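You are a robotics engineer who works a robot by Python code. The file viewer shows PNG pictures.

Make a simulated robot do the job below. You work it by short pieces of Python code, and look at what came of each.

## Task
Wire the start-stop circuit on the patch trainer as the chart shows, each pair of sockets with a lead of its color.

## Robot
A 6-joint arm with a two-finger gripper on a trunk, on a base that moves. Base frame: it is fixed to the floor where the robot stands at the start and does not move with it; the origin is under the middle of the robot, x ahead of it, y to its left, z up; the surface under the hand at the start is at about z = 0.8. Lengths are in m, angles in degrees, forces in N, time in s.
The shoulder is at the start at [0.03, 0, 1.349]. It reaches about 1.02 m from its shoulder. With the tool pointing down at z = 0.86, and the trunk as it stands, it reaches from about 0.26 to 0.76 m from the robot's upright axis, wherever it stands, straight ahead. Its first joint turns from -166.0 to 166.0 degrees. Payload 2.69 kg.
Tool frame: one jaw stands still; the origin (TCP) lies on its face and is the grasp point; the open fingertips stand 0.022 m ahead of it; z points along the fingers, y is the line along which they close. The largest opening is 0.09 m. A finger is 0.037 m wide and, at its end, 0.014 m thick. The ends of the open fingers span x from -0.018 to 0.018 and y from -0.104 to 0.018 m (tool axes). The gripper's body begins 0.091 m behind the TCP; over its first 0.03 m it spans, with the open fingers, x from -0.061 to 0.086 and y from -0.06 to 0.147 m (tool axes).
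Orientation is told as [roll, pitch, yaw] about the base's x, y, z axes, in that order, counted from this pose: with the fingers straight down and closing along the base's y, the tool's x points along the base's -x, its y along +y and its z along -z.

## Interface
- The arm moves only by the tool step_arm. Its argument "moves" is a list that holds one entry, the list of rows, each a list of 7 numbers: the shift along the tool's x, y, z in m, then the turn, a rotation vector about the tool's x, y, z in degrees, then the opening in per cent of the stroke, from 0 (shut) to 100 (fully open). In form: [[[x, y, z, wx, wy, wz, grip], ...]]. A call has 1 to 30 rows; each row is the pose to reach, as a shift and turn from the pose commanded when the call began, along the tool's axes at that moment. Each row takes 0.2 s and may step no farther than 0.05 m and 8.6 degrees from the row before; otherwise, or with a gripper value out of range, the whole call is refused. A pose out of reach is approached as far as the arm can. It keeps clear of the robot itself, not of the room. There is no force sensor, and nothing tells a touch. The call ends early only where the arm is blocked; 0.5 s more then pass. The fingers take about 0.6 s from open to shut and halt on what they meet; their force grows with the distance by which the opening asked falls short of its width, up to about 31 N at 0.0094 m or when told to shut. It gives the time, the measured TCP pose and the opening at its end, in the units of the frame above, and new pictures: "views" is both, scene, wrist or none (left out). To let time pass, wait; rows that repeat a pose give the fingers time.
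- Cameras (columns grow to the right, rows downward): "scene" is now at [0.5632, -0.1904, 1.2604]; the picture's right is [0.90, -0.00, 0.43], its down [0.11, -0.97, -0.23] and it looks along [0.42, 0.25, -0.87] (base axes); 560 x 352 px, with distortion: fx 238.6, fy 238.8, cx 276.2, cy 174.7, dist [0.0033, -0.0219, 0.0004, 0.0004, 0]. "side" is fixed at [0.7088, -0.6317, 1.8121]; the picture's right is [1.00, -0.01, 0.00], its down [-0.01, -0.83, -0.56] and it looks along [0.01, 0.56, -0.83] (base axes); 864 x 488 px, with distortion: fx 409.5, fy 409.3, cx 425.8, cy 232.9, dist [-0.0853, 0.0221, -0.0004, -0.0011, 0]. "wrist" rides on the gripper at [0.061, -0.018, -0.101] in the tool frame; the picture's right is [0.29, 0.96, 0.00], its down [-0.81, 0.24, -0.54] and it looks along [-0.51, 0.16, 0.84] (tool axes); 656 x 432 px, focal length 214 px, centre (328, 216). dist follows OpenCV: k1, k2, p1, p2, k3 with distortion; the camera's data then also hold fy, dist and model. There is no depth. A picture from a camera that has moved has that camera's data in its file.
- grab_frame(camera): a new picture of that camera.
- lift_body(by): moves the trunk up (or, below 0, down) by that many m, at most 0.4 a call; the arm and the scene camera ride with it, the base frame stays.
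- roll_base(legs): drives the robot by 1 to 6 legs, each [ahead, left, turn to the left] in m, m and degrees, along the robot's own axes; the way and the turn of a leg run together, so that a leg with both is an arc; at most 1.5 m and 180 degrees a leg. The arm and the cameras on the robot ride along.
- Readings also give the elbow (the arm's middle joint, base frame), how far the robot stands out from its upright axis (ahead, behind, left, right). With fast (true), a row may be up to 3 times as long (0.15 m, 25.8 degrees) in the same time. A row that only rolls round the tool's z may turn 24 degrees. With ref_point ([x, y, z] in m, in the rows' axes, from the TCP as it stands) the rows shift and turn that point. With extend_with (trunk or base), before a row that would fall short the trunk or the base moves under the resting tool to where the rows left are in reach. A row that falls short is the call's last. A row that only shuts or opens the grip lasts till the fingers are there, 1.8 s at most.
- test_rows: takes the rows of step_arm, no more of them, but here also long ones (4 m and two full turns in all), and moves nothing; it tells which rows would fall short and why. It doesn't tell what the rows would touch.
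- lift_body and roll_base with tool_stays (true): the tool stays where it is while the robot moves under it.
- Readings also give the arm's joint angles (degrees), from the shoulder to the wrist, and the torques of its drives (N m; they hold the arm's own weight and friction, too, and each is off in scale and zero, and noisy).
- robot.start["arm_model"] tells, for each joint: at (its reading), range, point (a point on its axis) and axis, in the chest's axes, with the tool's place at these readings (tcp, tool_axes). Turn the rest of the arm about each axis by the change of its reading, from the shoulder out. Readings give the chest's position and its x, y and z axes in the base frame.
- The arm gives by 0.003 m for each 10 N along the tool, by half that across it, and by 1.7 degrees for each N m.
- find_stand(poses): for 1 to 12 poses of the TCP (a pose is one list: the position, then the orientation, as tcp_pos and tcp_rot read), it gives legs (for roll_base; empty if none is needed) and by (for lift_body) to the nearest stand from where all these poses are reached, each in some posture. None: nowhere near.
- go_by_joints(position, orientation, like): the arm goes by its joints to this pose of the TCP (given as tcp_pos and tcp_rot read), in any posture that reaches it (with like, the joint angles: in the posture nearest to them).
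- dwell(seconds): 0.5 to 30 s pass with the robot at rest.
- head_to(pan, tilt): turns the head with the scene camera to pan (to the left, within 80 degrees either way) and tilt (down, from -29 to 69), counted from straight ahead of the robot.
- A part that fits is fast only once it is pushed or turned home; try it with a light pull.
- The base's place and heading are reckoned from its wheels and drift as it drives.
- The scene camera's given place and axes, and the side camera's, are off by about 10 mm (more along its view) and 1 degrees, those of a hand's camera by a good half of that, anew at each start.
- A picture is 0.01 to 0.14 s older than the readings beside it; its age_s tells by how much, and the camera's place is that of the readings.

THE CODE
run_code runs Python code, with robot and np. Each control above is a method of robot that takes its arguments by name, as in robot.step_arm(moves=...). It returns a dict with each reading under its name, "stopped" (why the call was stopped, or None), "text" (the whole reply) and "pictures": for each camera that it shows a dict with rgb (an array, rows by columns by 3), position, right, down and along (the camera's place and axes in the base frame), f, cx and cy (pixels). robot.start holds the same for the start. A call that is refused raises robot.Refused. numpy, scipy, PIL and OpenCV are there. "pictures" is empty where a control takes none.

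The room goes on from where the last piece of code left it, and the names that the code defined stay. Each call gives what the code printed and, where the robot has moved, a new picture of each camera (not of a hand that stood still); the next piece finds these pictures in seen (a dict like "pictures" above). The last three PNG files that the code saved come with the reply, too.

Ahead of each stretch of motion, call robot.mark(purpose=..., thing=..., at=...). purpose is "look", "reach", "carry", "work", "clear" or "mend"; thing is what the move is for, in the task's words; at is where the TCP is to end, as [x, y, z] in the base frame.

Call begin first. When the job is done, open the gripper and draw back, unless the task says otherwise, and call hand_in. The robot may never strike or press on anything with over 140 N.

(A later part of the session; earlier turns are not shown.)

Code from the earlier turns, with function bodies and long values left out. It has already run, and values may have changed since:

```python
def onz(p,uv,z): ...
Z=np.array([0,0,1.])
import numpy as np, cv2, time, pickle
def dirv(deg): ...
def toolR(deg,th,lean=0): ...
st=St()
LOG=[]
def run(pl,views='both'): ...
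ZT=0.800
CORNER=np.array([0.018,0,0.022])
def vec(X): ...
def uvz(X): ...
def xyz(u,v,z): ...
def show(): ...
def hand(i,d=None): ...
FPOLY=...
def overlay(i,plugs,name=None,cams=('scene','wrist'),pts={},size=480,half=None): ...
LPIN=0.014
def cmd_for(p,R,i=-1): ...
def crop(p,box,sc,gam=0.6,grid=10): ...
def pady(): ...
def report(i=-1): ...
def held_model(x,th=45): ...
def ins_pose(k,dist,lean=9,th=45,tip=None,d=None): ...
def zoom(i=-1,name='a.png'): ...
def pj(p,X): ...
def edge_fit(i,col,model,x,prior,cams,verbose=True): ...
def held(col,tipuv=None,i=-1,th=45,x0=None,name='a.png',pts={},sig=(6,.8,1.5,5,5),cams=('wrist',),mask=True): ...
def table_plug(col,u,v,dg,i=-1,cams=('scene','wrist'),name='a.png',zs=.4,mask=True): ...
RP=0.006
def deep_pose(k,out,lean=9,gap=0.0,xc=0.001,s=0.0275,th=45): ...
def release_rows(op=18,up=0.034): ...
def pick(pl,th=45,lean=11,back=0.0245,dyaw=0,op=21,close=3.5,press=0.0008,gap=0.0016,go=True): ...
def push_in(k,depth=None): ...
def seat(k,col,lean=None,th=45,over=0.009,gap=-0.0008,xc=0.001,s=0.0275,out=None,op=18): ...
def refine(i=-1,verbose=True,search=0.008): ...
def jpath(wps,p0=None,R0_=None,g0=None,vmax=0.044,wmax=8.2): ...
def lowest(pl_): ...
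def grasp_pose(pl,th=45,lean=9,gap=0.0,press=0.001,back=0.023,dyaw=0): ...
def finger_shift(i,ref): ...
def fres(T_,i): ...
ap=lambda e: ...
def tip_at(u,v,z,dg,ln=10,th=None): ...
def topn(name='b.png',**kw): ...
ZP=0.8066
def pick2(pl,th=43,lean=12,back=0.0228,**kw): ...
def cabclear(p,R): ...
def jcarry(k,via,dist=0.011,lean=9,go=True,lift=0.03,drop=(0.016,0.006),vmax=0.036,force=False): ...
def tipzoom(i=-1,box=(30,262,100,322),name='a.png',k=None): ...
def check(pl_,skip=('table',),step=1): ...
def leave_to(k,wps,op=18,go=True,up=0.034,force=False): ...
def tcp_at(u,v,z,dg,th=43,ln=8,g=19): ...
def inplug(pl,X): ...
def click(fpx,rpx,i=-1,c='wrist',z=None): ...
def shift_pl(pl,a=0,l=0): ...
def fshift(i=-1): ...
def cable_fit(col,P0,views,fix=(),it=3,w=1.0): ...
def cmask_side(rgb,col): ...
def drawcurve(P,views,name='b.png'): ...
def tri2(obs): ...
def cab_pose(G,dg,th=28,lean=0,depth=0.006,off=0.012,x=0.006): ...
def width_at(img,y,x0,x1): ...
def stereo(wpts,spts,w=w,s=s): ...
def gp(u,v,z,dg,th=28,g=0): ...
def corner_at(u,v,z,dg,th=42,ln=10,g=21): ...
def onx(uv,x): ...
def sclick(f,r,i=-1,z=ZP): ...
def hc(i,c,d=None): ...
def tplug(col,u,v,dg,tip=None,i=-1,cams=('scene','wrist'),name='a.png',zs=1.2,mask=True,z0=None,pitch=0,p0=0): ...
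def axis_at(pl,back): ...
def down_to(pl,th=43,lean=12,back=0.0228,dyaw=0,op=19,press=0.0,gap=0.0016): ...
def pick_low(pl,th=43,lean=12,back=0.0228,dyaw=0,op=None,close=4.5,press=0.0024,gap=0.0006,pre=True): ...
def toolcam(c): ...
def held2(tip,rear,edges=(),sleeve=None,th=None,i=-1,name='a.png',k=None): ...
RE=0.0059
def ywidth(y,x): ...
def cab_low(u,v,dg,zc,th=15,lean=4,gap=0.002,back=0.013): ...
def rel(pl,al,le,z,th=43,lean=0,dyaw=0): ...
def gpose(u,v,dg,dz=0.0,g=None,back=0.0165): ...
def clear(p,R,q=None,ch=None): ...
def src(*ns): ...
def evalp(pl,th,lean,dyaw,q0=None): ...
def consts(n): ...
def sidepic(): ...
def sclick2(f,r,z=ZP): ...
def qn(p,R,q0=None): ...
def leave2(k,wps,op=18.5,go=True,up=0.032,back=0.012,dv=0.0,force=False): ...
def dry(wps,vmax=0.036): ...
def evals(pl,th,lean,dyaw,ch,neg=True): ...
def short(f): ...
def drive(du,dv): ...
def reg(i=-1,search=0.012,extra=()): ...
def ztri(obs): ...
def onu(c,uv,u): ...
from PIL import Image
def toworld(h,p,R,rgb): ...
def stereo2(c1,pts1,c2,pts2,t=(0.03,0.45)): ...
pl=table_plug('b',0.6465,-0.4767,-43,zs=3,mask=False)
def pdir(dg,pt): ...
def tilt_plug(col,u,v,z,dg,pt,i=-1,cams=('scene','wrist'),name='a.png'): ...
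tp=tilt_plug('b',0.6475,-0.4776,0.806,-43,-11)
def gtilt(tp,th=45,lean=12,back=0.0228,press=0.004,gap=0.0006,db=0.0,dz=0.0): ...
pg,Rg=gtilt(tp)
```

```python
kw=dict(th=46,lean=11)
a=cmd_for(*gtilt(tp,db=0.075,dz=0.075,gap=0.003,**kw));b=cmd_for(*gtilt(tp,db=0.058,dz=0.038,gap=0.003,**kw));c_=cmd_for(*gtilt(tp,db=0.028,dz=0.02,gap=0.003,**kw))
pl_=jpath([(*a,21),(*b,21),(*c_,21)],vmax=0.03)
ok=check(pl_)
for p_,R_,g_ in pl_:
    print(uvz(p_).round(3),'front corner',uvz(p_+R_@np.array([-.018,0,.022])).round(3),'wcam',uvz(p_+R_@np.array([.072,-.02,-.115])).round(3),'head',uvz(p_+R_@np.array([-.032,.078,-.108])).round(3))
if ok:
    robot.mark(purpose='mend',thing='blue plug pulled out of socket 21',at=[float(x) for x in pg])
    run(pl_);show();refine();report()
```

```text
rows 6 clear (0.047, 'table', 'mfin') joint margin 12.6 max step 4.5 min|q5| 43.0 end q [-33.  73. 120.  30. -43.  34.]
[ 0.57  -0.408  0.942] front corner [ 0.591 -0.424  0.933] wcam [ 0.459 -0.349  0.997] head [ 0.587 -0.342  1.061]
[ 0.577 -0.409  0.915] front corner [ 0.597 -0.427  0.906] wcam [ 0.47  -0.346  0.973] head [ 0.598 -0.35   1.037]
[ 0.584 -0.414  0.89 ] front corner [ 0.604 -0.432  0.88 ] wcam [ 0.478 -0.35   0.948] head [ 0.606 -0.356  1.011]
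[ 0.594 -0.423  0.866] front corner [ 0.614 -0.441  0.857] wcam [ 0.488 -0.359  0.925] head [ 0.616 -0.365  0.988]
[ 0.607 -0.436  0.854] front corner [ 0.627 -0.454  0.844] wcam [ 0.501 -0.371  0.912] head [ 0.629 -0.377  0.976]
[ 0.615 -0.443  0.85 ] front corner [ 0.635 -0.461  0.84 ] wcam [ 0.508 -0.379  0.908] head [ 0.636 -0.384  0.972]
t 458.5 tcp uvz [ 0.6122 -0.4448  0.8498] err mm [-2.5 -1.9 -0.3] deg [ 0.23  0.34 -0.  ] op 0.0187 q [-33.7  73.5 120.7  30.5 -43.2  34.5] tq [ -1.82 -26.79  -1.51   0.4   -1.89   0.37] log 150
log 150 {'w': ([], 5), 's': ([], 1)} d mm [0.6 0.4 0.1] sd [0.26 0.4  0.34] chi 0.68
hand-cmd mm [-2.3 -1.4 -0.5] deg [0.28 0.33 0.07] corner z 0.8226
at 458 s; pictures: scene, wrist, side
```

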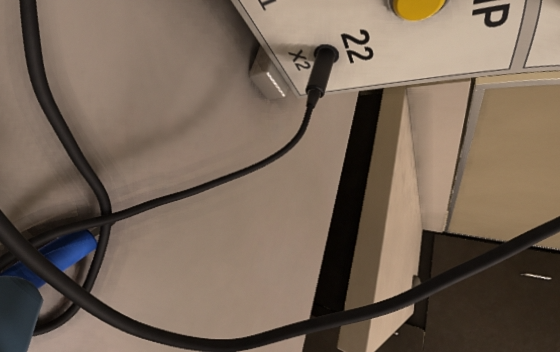

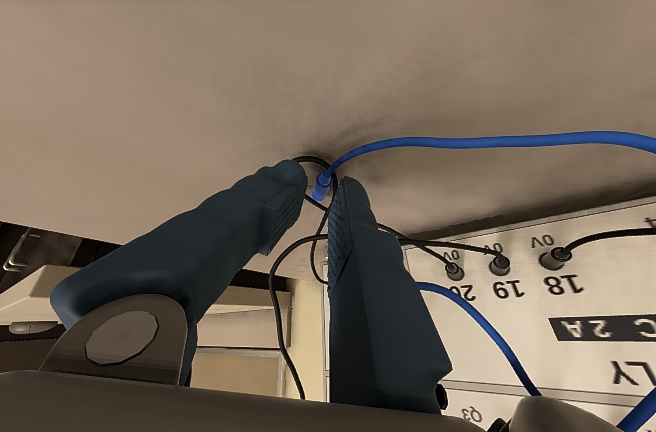

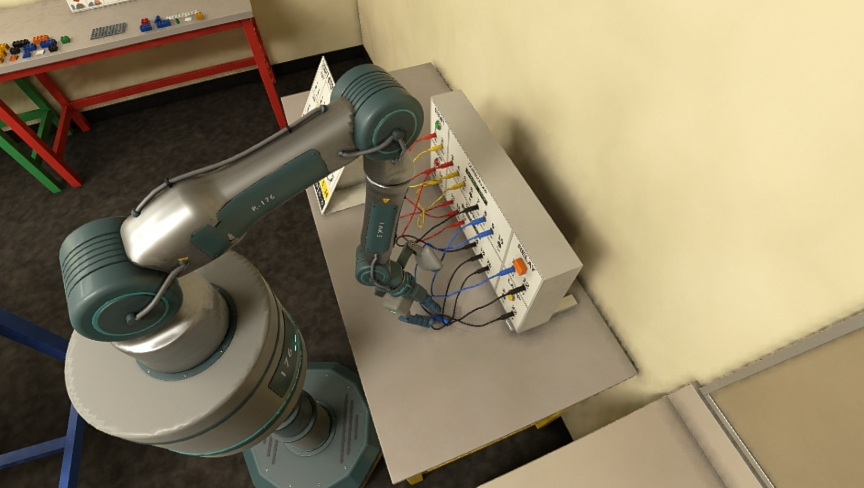

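```python
i=len(LOG)-1
print(fshift())
tp2=tilt_plug('b',*tp)
w=hc(i,'wrist');s=hc(i,'scene');sp=sidepic()
A_=crop(w,(285,140,375,260),9,0.6,10);B_=crop(s,(0,190,140,352),6,0.6,10)
W=Image.new('RGB',(A_.width+B_.width,max(A_.height,B_.height)));W.paste(A_,(0,0));W.paste(B_,(A_.width,0));W.save('b.png')
crop(sp,(365,205,535,345),8,0.8,10).save('c.png')
```

```text
scene shift (array([1.6502, 2.4305]), np.float64(1.2087768563528205))
[1.6502 2.4305]
  edges {'scene': 41, 'wrist': 66} median px 0.31 sd [0.1 0.1 0.1 0.2 0.4]
[  0.6468  -0.477    0.8073 -42.4062 -13.1309] [0.3 0.1 1.1 0.6 2.4]
at 458 s; pictures: a.png, b.png, c.png
```

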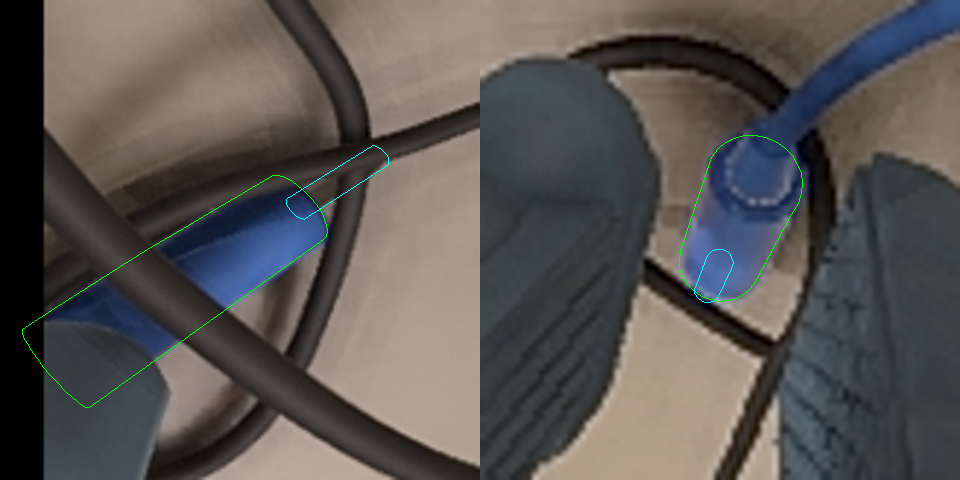

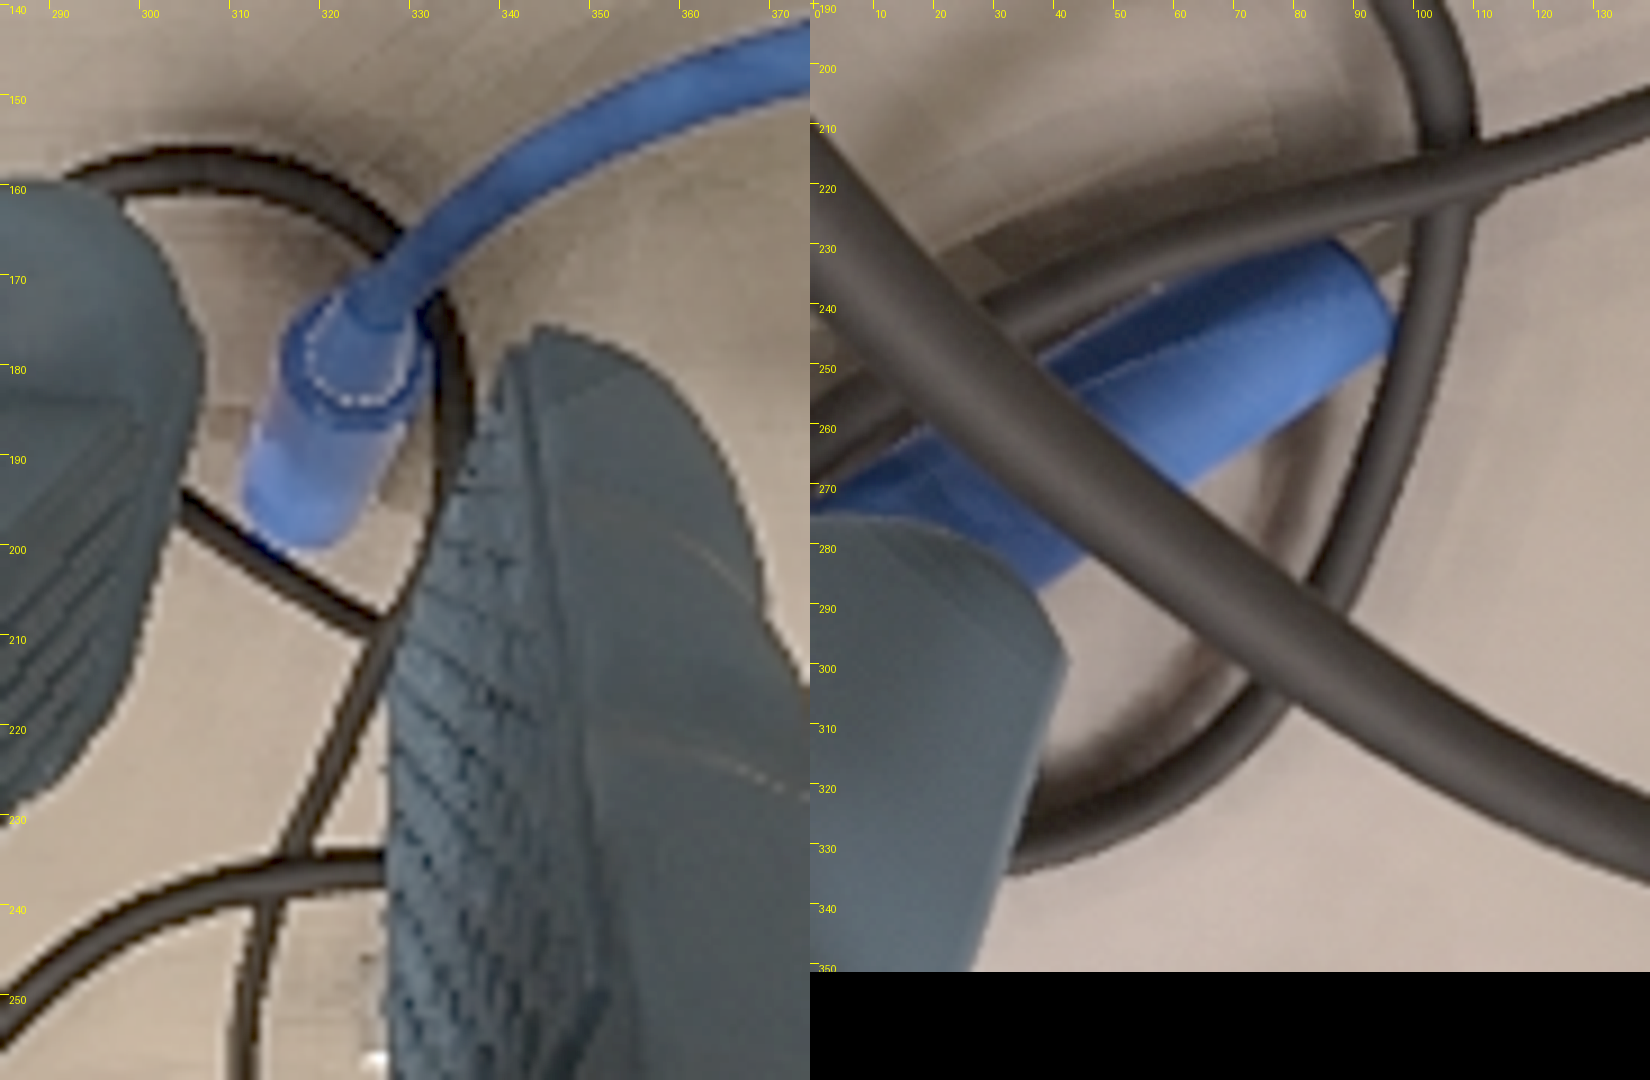

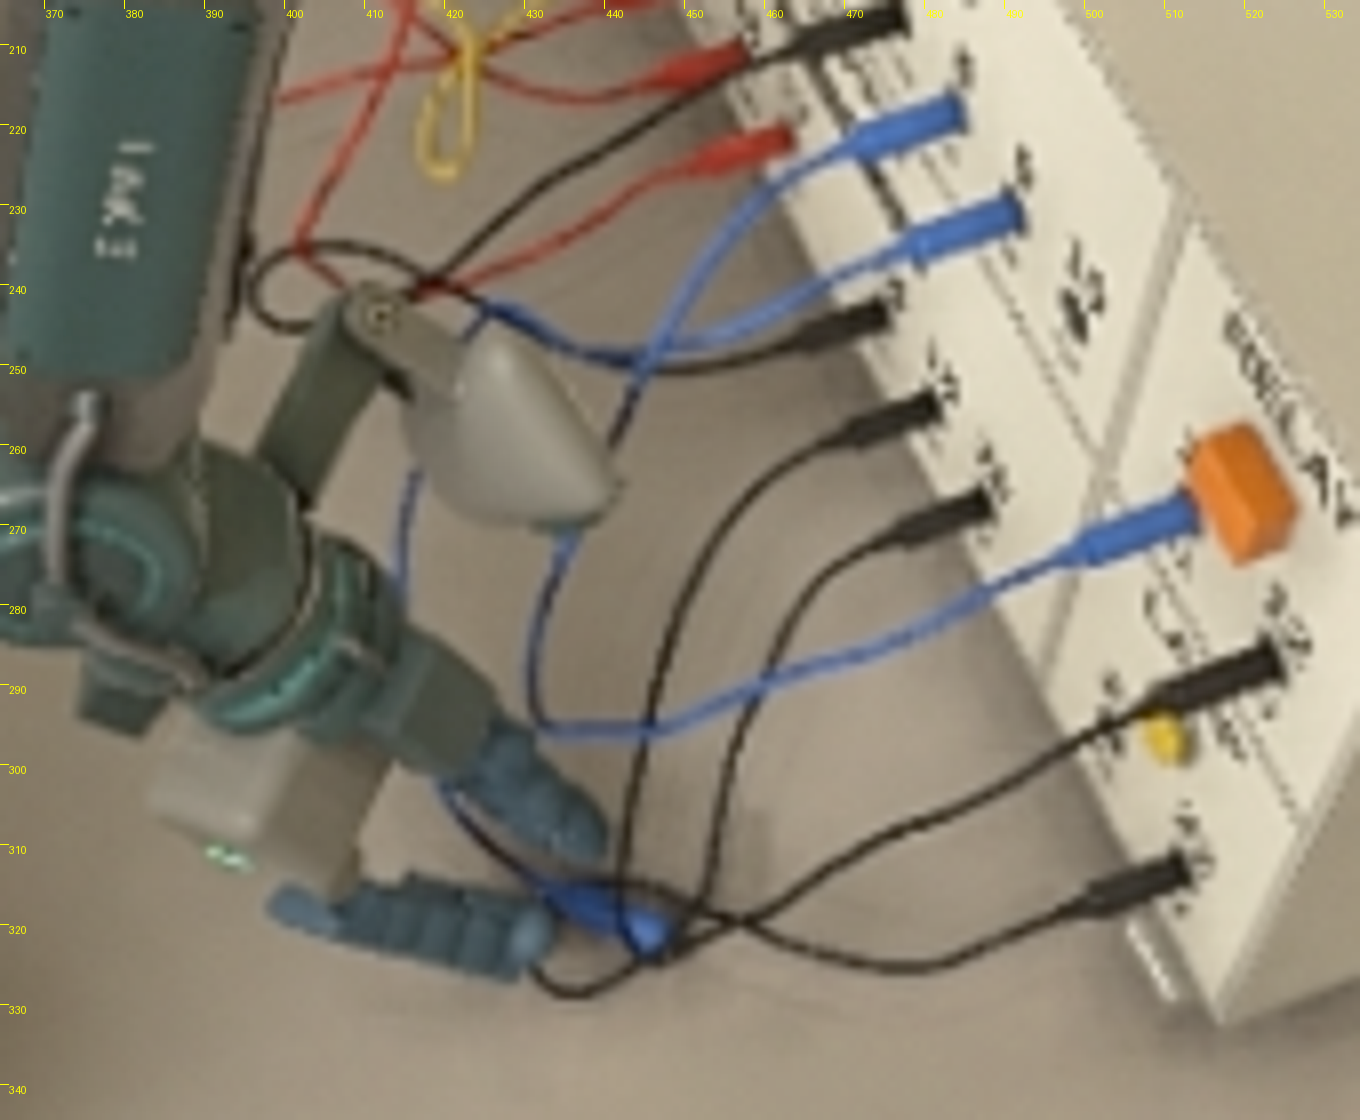

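```python
p,R=hand(i)
o=stereo2(w,[(331,171),(334,177),(335.3,184),(334.6,192),(332.5,201),(327,210)],s,[(-15,274),(0,262.5),(20,249),(40,238.5),(60,230.5),(80,224.5),(107,219),(135,209)],t=(0.1,0.25))
d=pdir(tp2[3],tp2[4]);l=np.cross(Z,dirv(tp2[3]));up=np.cross(d,l);F=xyz(*tp2[:3])
for X in o: print(np.round(np.array([(X-F)@d,(X-F)@l,(X-F)@up])*1e3,1),uvz(X)[2].round(4))
pg,Rg=gtilt(tp2,th=46,lean=11);cn=pg+Rg@(CORNER+[0,pady(),0]);print('corner',np.round(np.array([(cn-F)@d,(cn-F)@l,(cn-F)@up])*1e3,1),uvz(cn))
```

```text
[331 171] [ 0.629 -0.452  0.805] miss 0.2 depth 0.161 [ -7. 268.] tool [ 0.008 -0.002  0.048]
[334 177] [ 0.629 -0.45   0.811] miss 0.1 depth 0.158 [-10. 270.] tool [0.006 0.001 0.043]
[335. 184.] [ 0.634 -0.452  0.814] miss 0.1 depth 0.161 [  1. 262.] tool [0.001 0.003 0.042]
[335. 192.] [ 0.642 -0.457  0.815] miss 0.1 depth 0.169 [ 30. 243.] tool [-0.008  0.005  0.047]
[332. 201.] [ 0.649 -0.464  0.817] miss 0.2 depth 0.176 [ 61. 230.] tool [-0.017  0.006  0.049]
[327 210] [ 0.656 -0.473  0.82 ] miss 0.2 depth 0.184 [ 98. 221.] tool [-0.029  0.005  0.052]
[-28.4   6.1  -9.3] 0.8047
[-30.6   7.9  -3.7] 0.8107
[-27.1   9.7   0.3] 0.8138
[-18.   11.1   3.4] 0.8147
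[-9.4 11.2  8.2] 0.8174
[ 1.1  8.6 13.3] 0.82
corner [-22.8   8.7 -10. ] [ 0.6345 -0.4541  0.8027]
at 458 s; pictures: none, as the robot has not moved
```

```python
kw=dict(th=46,lean=11)
a=cmd_for(*gtilt(tp2,db=0.010,press=-0.011,gap=0.0012,**kw));b=cmd_for(*gtilt(tp2,db=0.002,press=-0.003,gap=0.0005,**kw));c_=cmd_for(*gtilt(tp2,press=0.0035,gap=0.0004,**kw))
pl_=[(*a,21),(*b,21),(*c_,21)]
print([uvz(x[0]).round(4) for x in pl_],uvz(st.cp))
if check(pl_):
    run(pl_);show();refine();report();zoom()
```

```text
[array([ 0.6272, -0.4578,  0.8451]), array([ 0.6324, -0.4614,  0.8373]), array([ 0.6335, -0.4609,  0.831 ])] [ 0.6146 -0.4429  0.8501]
rows 3 clear (0.027, 'table', 'mfin') joint margin 28.6 max step 2.9 min|q5| 45.0 end q [-31.  77. 116.  31. -45.  31.]
t 459.4 tcp uvz [ 0.6322 -0.4615  0.8308] err mm [-1.3 -0.6 -0.2] deg [ 0.03 -0.02 -0.38] op 0.0187 q [-31.9  77.  116.4  31.4 -45.6  31.7] tq [  0.17 -27.05  -0.95   0.18  -1.71   0.36] log 151
log 151 {'w': ([], 5), 's': ([], 1)} d mm [ 0.6  0.  -0. ] sd [0.26 0.35 0.32] chi 0.85
hand-cmd mm [-2.   0.5 -0.4] deg [ 0.06 -0.01 -0.36] corner z 0.8032
at 460 s; pictures: scene, wrist, side, a.png
```

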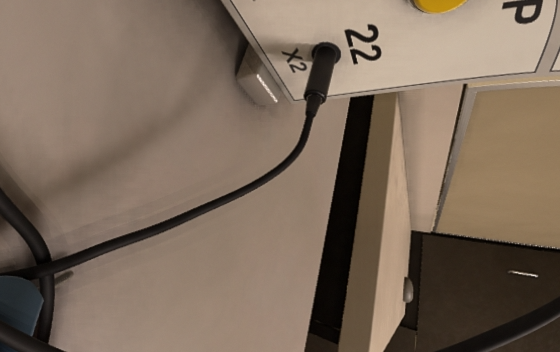

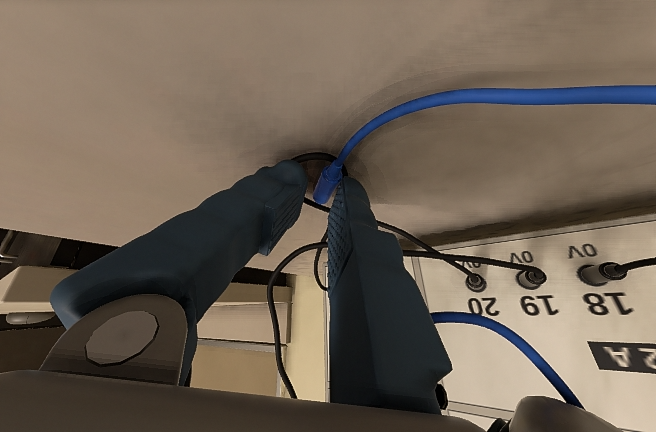

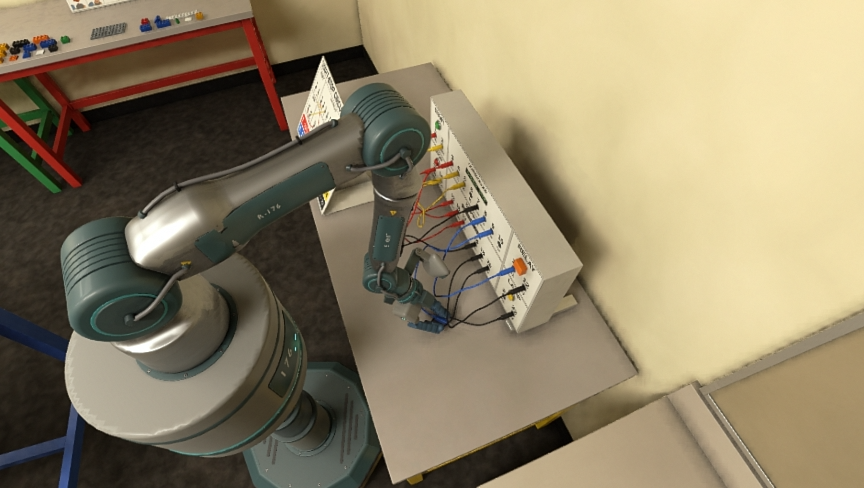

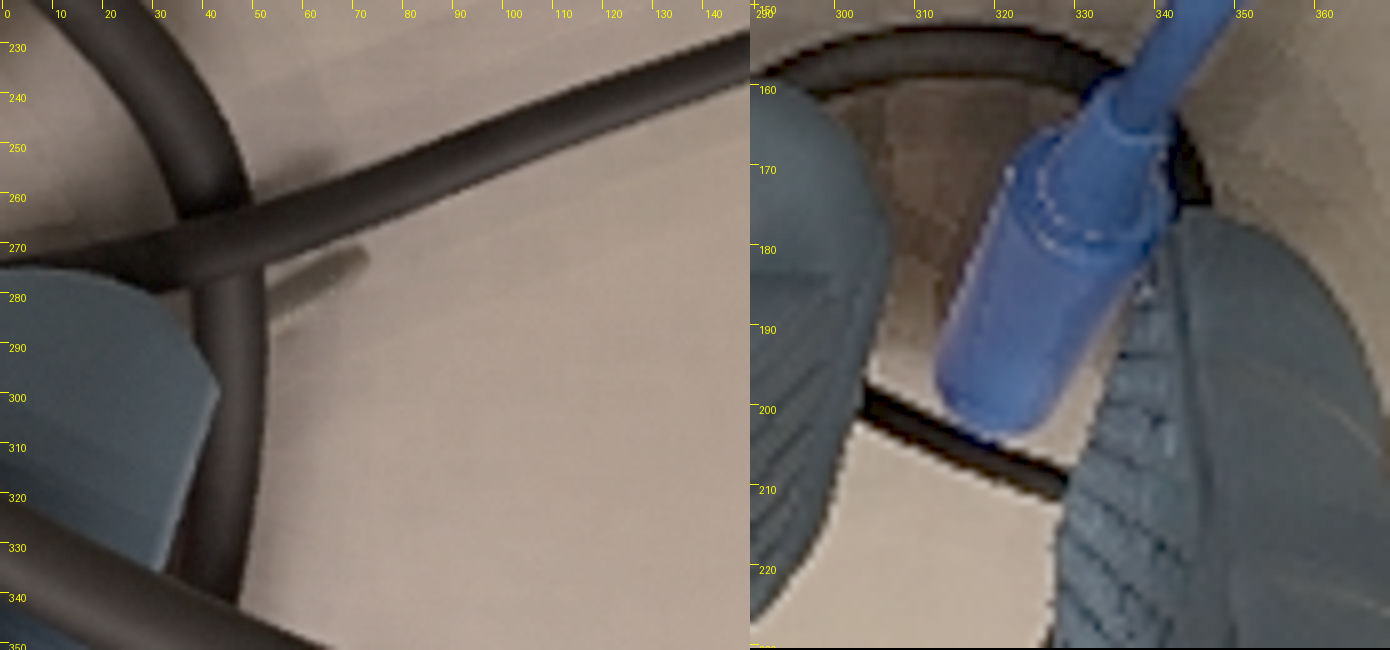

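```python
i=len(LOG)-1
print(fshift())
x=held('b',(72.5,272.5),th=46,x0=np.array([0,-1,1,5,0.]),mask=False,sig=(6,3,4,8,8))
hp,hR=hand(i);print('front',uvz(hp+hR@(st.tip-LPIN*st.d)),'grasp pt',uvz(hp+hR@(st.tip-(LPIN+.0228)*st.d)),'dir',vec(hR@st.d))
```

```text
scene shift (array([2.485 , 2.2276]), np.float64(0.3173236178538247))
[2.485  2.2276]
  edges {'wrist': 68} median px 0.36 sd [0.1 0.1 0.3 0.6 0.2]
held x [ 2.3  0.4 -2.2 15.2 -2.5] tip [-0.0191 -0.0064  0.0389] world tip [ 0.6561 -0.4882  0.8075] dir [ 0.668  -0.7435  0.0299]
front [ 0.6468 -0.4778  0.8071] grasp pt [ 0.6316 -0.4609  0.8064] dir [ 0.668  -0.7435  0.0299]
at 460 s; pictures: a.png
```

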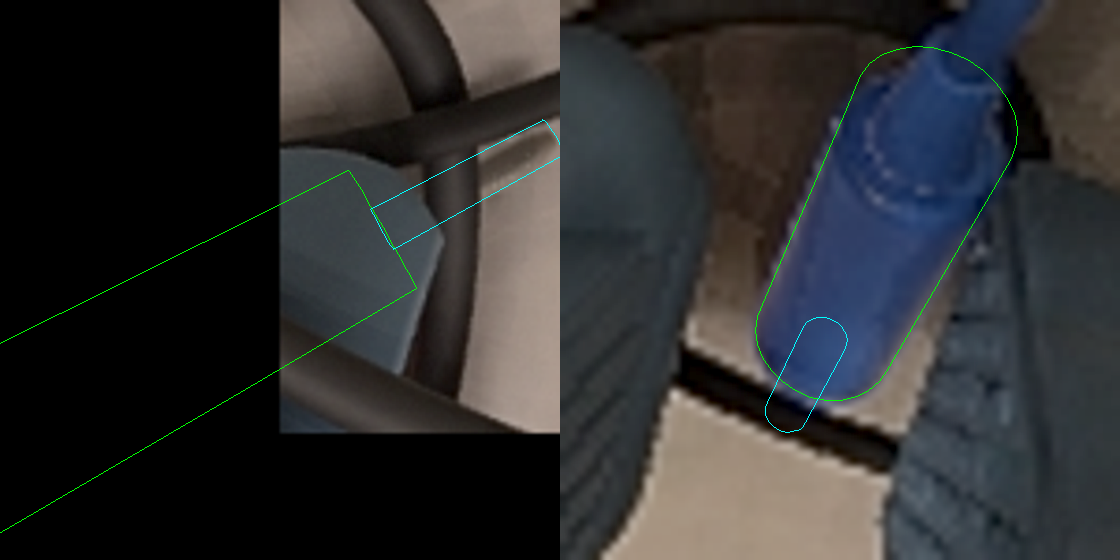

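```python
for j in range(95,len(LOG)):
    hp,hR=hand(j);cz=uvz(hp+hR@CORNER)[2]
    if cz<0.806: print(j,round(cz,4),'op',LOG[j]['op'],'th',np.degrees(np.arccos(-hR[2,2])).round(0),'cmd z',uvz(LOG[j]['cp']+LOG[j]['cR']@CORNER)[2].round(4))
pl=table_plug('b',0.6468,-0.4778,-47,mask=False,cams=('wrist',))
s=hc(i,'scene');print(pj(s,xyz(pl[0],pl[1],pl[3])+LPIN*dirv(pl[2])), uvz(onz(s,(72.5,272.5),0.8066)))
w=hc(i,'wrist')
print([uvz(onz(w,uv,0.8018)).round(4) for uv in [(300,158),(318,156),(333,160),(342,167),(345,174)]])
print(FPOLY)
```

```text
96 0.7985 op 0.0083 th 43.0 cmd z 0.7967
102 0.7984 op 0.0087 th 43.0 cmd z 0.7959
107 0.7984 op 0.0086 th 43.0 cmd z 0.7974
114 0.7978 op 0.0081 th 41.0 cmd z 0.7987
122 0.799 op 0.0094 th 45.0 cmd z 0.7958
127 0.7973 op 0.0083 th 43.0 cmd z 0.7959
134 0.7984 op 0.0085 th 43.0 cmd z 0.7972
142 0.7982 op 0.0084 th 43.0 cmd z 0.7989
151 0.8028 op 0.0187 th 35.0 cmd z 0.8032
  edges {'wrist': 74} median px 0.2 sd [0.7 0.5 0.3 0.4]
plug u,v,dir,z [  0.6512  -0.4809 -47.2406   0.8045] moved [ 4.4 -3.1 -0.2 -2.1]
[ 83.2606 259.0359] [ 0.6559 -0.4886  0.8066]
[array([ 0.6099, -0.4674,  0.8018]), array([ 0.6142, -0.4579,  0.8018]), array([ 0.622 , -0.4527,  0.8018]), array([ 0.631 , -0.4515,  0.8018]), array([ 0.6387, -0.4535,  0.8018])]
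{'scene': [[(0, 272), (18, 273), (30, 279), (38, 288), (42, 296), (34, 322), (24, 352), (0, 352)]], 'wrist': [[(346, 177), (358, 182), (368, 196), (378, 228), (398, 236), (404, 268), (452, 368), (440, 432), (329, 432), (329, 214), (336, 194), (345, 186)]]}
at 460 s; pictures: a.png
```

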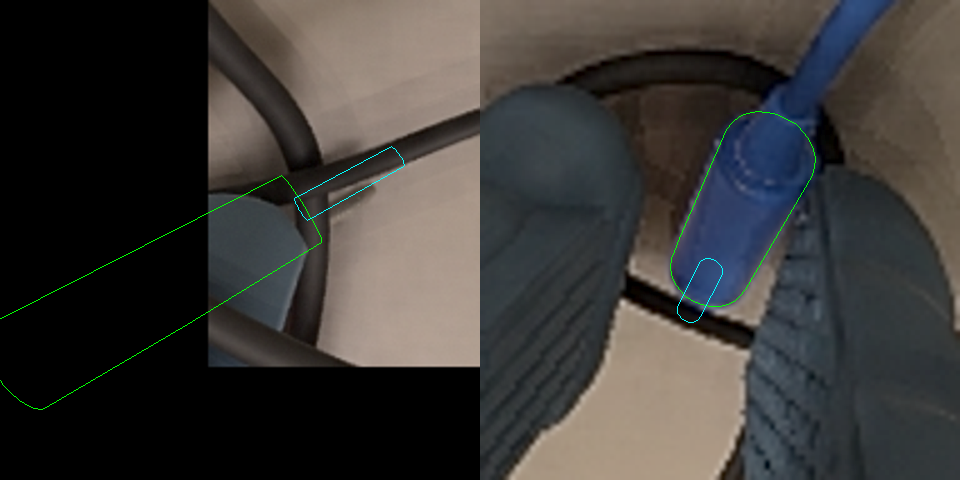

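```python
l=np.cross(Z,dirv(-47.5));F=xyz(0.6465,-0.4781,0.8066)
def plat(s_): X=uvz(F-s_*l);return (X[0],X[1],-47.5)
g=lambda s_,th,pr:cmd_for(*grasp_pose(plat(s_),th=th,lean=12,gap=0.0002,press=pr,back=0.0228))
pl_=[(*g(0.002,37.5,-0.003),16.5),(*g(0.0055,40,-0.002),16.5),(*g(0.0065,42,0.0005),16.5),(*g(0.006,42,0.0024),16.5),(*g(0.006,42,0.0024),16.5)]
print([uvz(x[0]+x[1]@CORNER).round(4) for x in pl_],uvz(st.cp+st.cR@CORNER))
if check(pl_):
    run(pl_);show();refine();report();zoom()
```

```text
[array([ 0.6349, -0.4602,  0.8035]), array([ 0.6325, -0.4624,  0.8025]), array([ 0.6321, -0.4627,  0.8   ]), array([ 0.6328, -0.4621,  0.7981]), array([ 0.6328, -0.4621,  0.7981])] [ 0.6351 -0.455   0.8032]
rows 5 clear (0.018, 'table', 'mfin') joint margin 31.0 max step 4.8 min|q5| 50.0 end q [-36.  81. 115.  40. -55.  33.]
t 460.7 tcp uvz [ 0.6251 -0.4652  0.828 ] err mm [-2.5 -0.1  2.1] deg [ 0.11  0.07 -0.15] op 0.015 q [-36.2  81.  115.4  40.2 -55.   33.1] tq [ -1.25 -22.66  -0.22  -0.04  -0.75   0.37] log 152
log 152 {'w': ([], 7), 's': ([], 1)} d mm [ 0.2 -0.9  0.2] sd [0.27 0.34 0.32] chi 1.01
hand-cmd mm [-2.5 -0.6  2.2] deg [ 0.08  0.06 -0.12] corner z 0.8008
at 461 s; pictures: scene, wrist, side, a.png
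```

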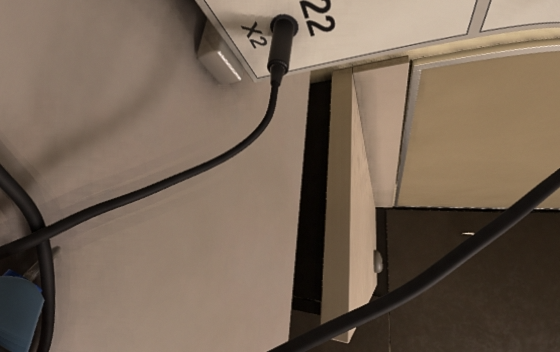

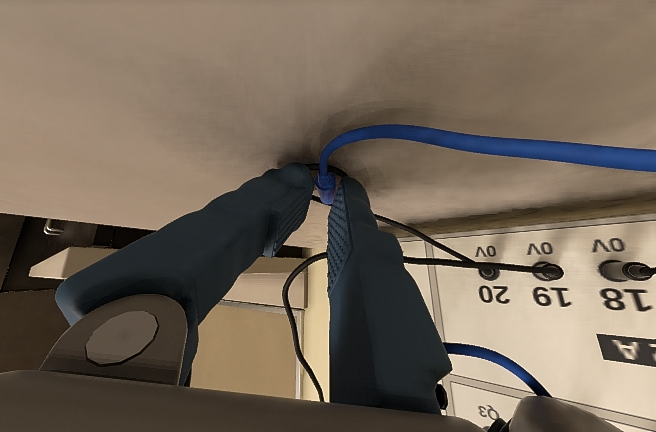

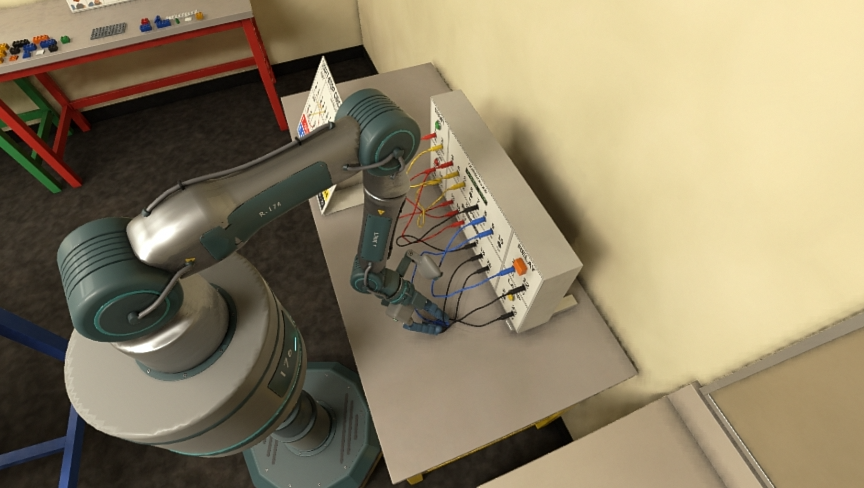

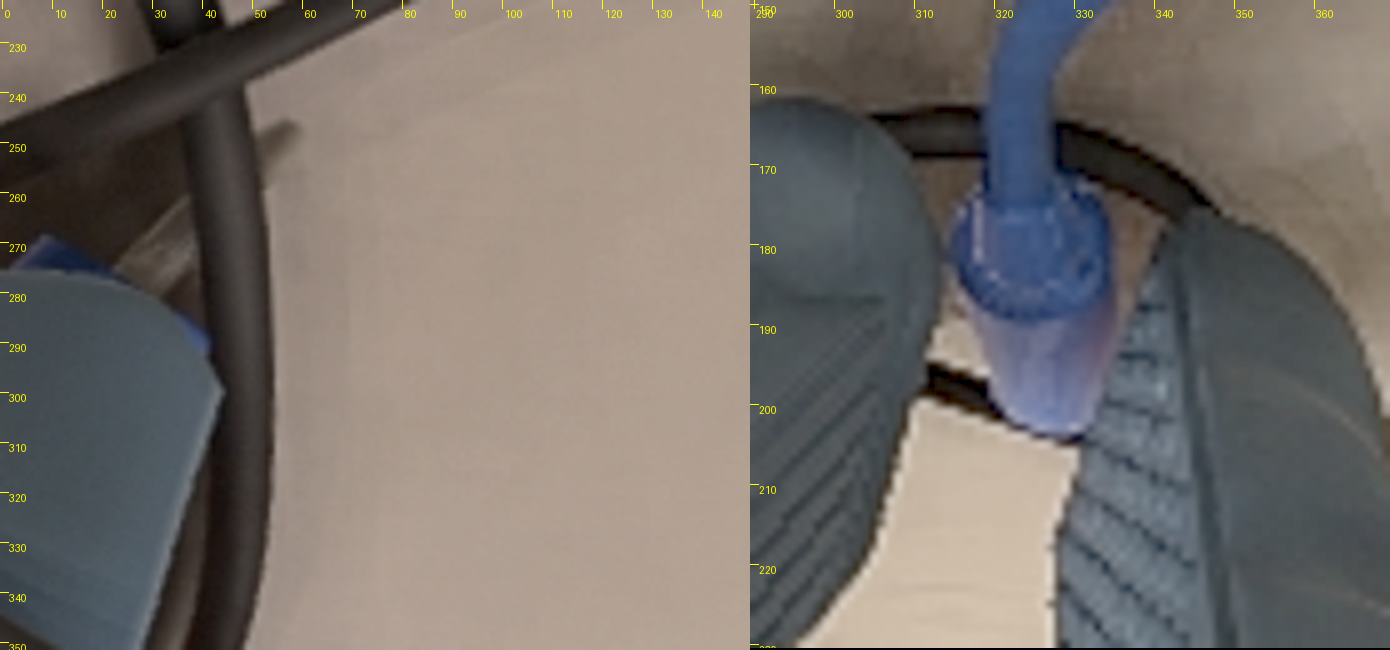

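```python
i=len(LOG)-1
print(fshift())
w=hc(i,'wrist');s=hc(i,'scene');hp,hR=hand(i)
cn=hp+hR@(CORNER+[0,pady(),0]);d=dirv(-47.5)
f=lambda X:np.round(np.array([(X-cn)@d,(X-cn)@l,X[2]-.8])*1e3,1)
print('wrist loop',[f(onz(w,uv,0.8018)) for uv in [(304,166),(315,166),(330,168),(340,172),(347,177)]])
for z in (0.8018,0.806): print('scene left',z,[f(onz(s,uv,z)) for uv in [(0,251),(20,244),(40,236),(70,224)]])
for z in (0.8018,0.806,0.81): print('scene right',z,[f(onz(s,uv,z)) for uv in [(42,240),(47,280),(48,320),(42,350)]])
for z in (0.8018,0.806,0.81): print('wrist right',z,[f(onz(w,uv,z)) for uv in [(312,197),(320,200)]])
x=held('b',(58.5,246.5),th=42,x0=np.array([0,-1,0,0,12.]),mask=False,sig=(6,3,4,8,15))
print('front',f(hp+hR@(st.tip-LPIN*st.d)),'grasp pt',f(hp+hR@(st.tip-(LPIN+.0228)*st.d)),'dir',vec(hR@st.d))
sp=sidepic();crop(sp,(385,255,485,345),12,0.8,10).save('b.png')
```

```text
scene shift (array([3.7574, 1.9909]), np.float64(0.8628011463509264))
[3.7574 1.9909]
wrist loop [array([ -6.3, -25.4,   1.8]), array([ -7.4, -19.2,   1.8]), array([ -6.5, -10.2,   1.8]), array([-2.4, -3. ,  1.8]), array([3.8, 3.4, 1.8])]
scene left 0.8018 [array([27.2,  6.1,  1.8]), array([32.9,  4.9,  1.8]), array([38.9,  4. ,  1.8]), array([49. ,  2.6,  1.8])]
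scene left 0.806 [array([26.5,  7.3,  6. ]), array([31.9,  6.1,  6. ]), array([37.8,  5.3,  6. ]), array([47.5,  4. ,  6. ])]
scene right 0.8018 [array([38.8,  2.4,  1.8]), array([ 33.8, -11.9,   1.8]), array([ 27.3, -25.4,   1.8]), array([ 20.5, -33.6,   1.8])]
scene right 0.806 [array([37.7,  3.7,  6. ]), array([ 32.8, -10.1,   6. ]), array([ 26.6, -23.1,   6. ]), array([ 20., -31.,   6.])]
scene right 0.81 [array([36.5,  4.9, 10. ]), array([31.8, -8.3, 10. ]), array([ 25.9, -20.9,  10. ]), array([ 19.5, -28.4,  10. ])]
wrist right 0.8018 [array([ 46.1, -13.5,   1.8]), array([52.7, -5.7,  1.8])]
wrist right 0.806 [array([ 34.2, -15.1,   6. ]), array([40.3, -7.9,  6. ])]
wrist right 0.81 [array([ 22.9, -16.7,  10. ]), array([ 28.5, -10. ,  10. ])]
  edges {'wrist': 28} median px 0.27 sd [0.1 0.1 0.3 0.8 0.4]
held x [ 4.4 -1.1 -1.   1.2 12.5] tip [-0.0165  0.0027  0.0441] world tip [ 0.6586 -0.4916  0.8072] dir [ 0.8144 -0.5768  0.0631]
front [26.8 -4.1  6.4] grasp pt [ 4.6 -8.9  4.9] dir [ 0.8144 -0.5768  0.0631]
at 461 s; pictures: a.png, b.png
```

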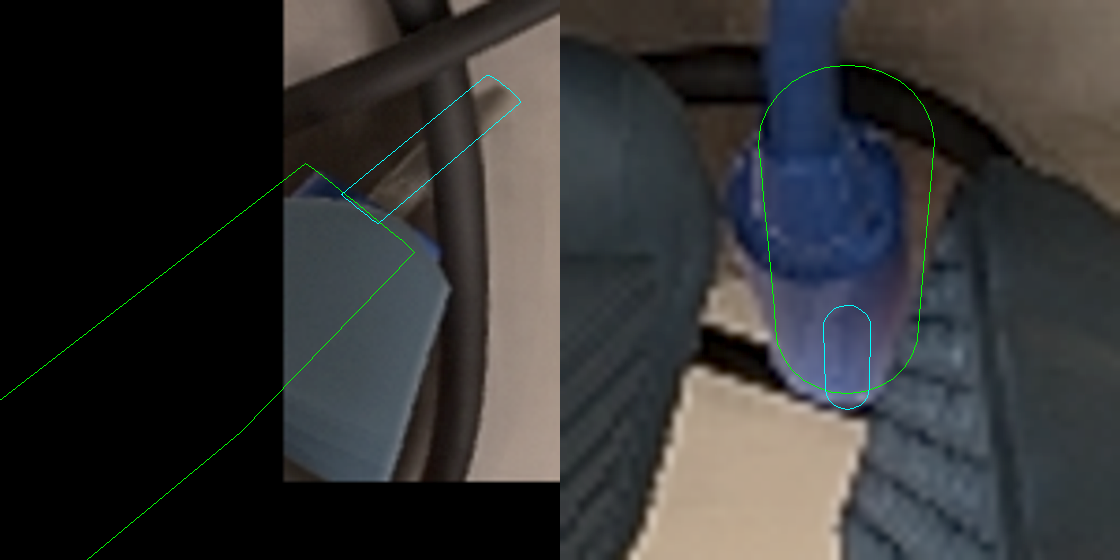

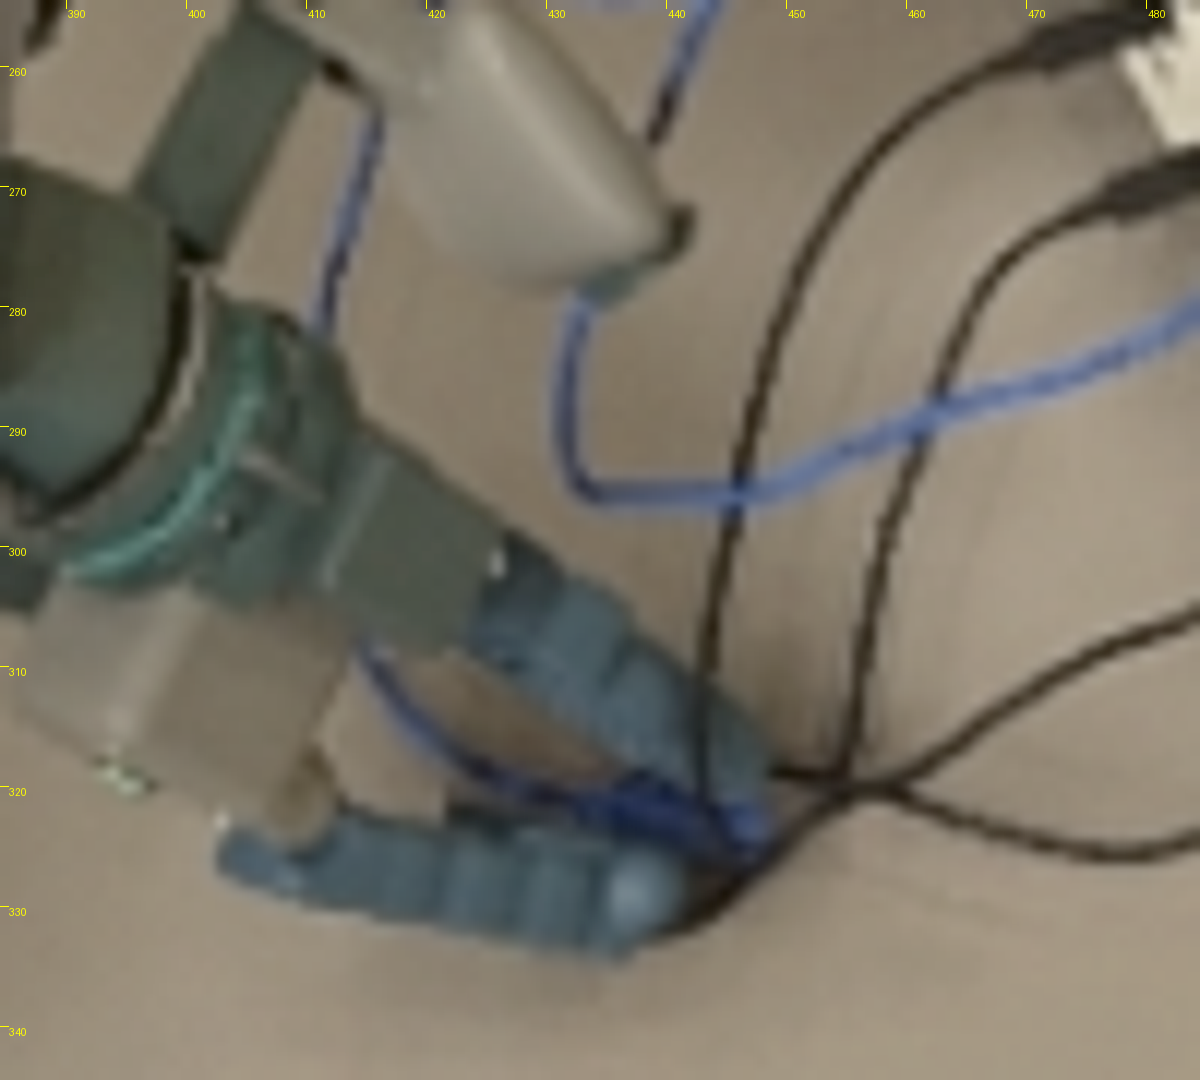

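```python
for z in (0.8066,0.8085,0.81):
    Xr=onz(w,(324.6,179.5),z);Xt=onz(s,(58.5,246.5),0.8066);e=uvz(Xt)-uvz(Xr)
    print(z,f(Xr),f(Xt),np.linalg.norm(e).round(4),np.degrees(np.arctan2(e[1],e[0])).round(1))
crop(w,(295,140,365,215),14,0.55,10).save('a.png')
```

```text
0.8066 [ -0.4 -12.3   6.6] [40.6 -1.3  6.6] 0.0425 -32.5
0.8085 [ -4.6 -13.1   8.5] [40.6 -1.3  6.6] 0.0469 -32.8
0.81 [ -8.  -13.8  10. ] [40.6 -1.3  6.6] 0.0503 -33.1
at 461 s; pictures: a.png
```

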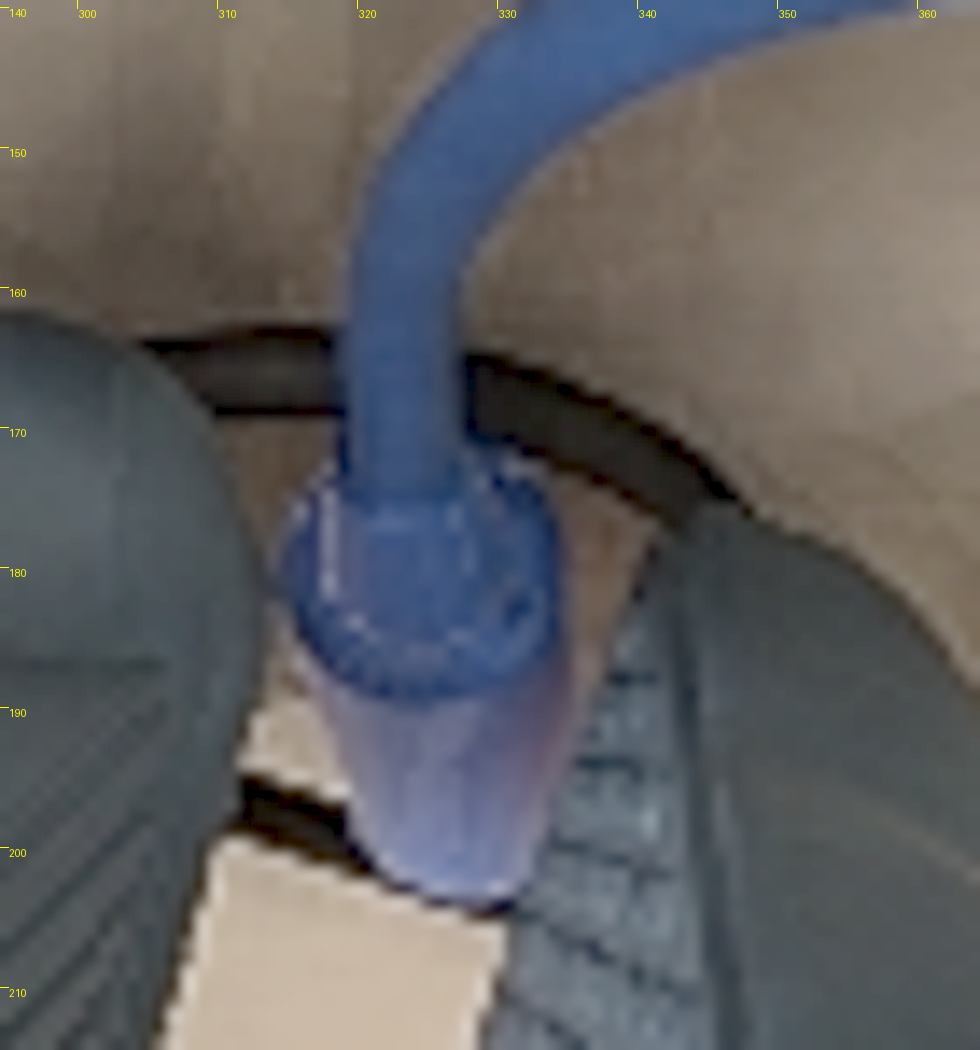

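```python
Ft=uvz(onz(s,(58.5,246.5),0.8066)-LPIN*dirv(-32.7));pl=(Ft[0],Ft[1],-32.7);print(pl)
g=lambda dy,pr:cmd_for(*grasp_pose(pl,th=42,lean=12,gap=0.0,press=pr,back=0.0222,dyaw=dy),i=151)
pl_=[(*g(-8,-0.0022),16.5),(*g(-2,-0.0015),16.5),(*g(-2,0.0026),16.5),(*g(-2,0.0026),16.5),(*g(-2,0.0026),4.5)]
print([uvz(x[0]+x[1]@CORNER).round(4) for x in pl_],uvz(st.cp+st.cR@CORNER))
st.th=42;st.lean=12
if check(pl_):
    run(pl_);show();refine();report();zoom()
```

```text
(np.float64(0.6468516207467764), np.float64(-0.48426423640109584), -32.7)
[array([ 0.6331, -0.4694,  0.8027]), array([ 0.6328, -0.469 ,  0.802 ]), array([ 0.6333, -0.4683,  0.7979]), array([ 0.6333, -0.4683,  0.7979]), array([ 0.6333, -0.4683,  0.7979])] [ 0.6328 -0.4621  0.7981]
rows 5 clear (0.018, 'table', 'mfin') joint margin 29.0 max step 10.0 min|q5| 58.0 end q [-29.  82. 117.  23. -61.  29.]
t 462.3 tcp uvz [ 0.6267 -0.4726  0.8286] err mm [-2.1 -0.2  2.9] deg [-0.09 -0.31 -0.01] op 0.0093 q [-30.2  82.  118.4  24.  -62.   29.6] tq [ -0.2  -23.41   0.81  -0.3   -0.92   0.31] log 153
log 153 {'w': ([], 8), 's': ([], 3)} d mm [ 0.3  0.2 -0.7] sd [0.25 0.3  0.35] chi 0.8
hand-cmd mm [-2.3  0.   2.2] deg [ 0.09 -0.29  0.03] corner z 0.8007
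at 462 s; pictures: scene, wrist, side, a.png
```

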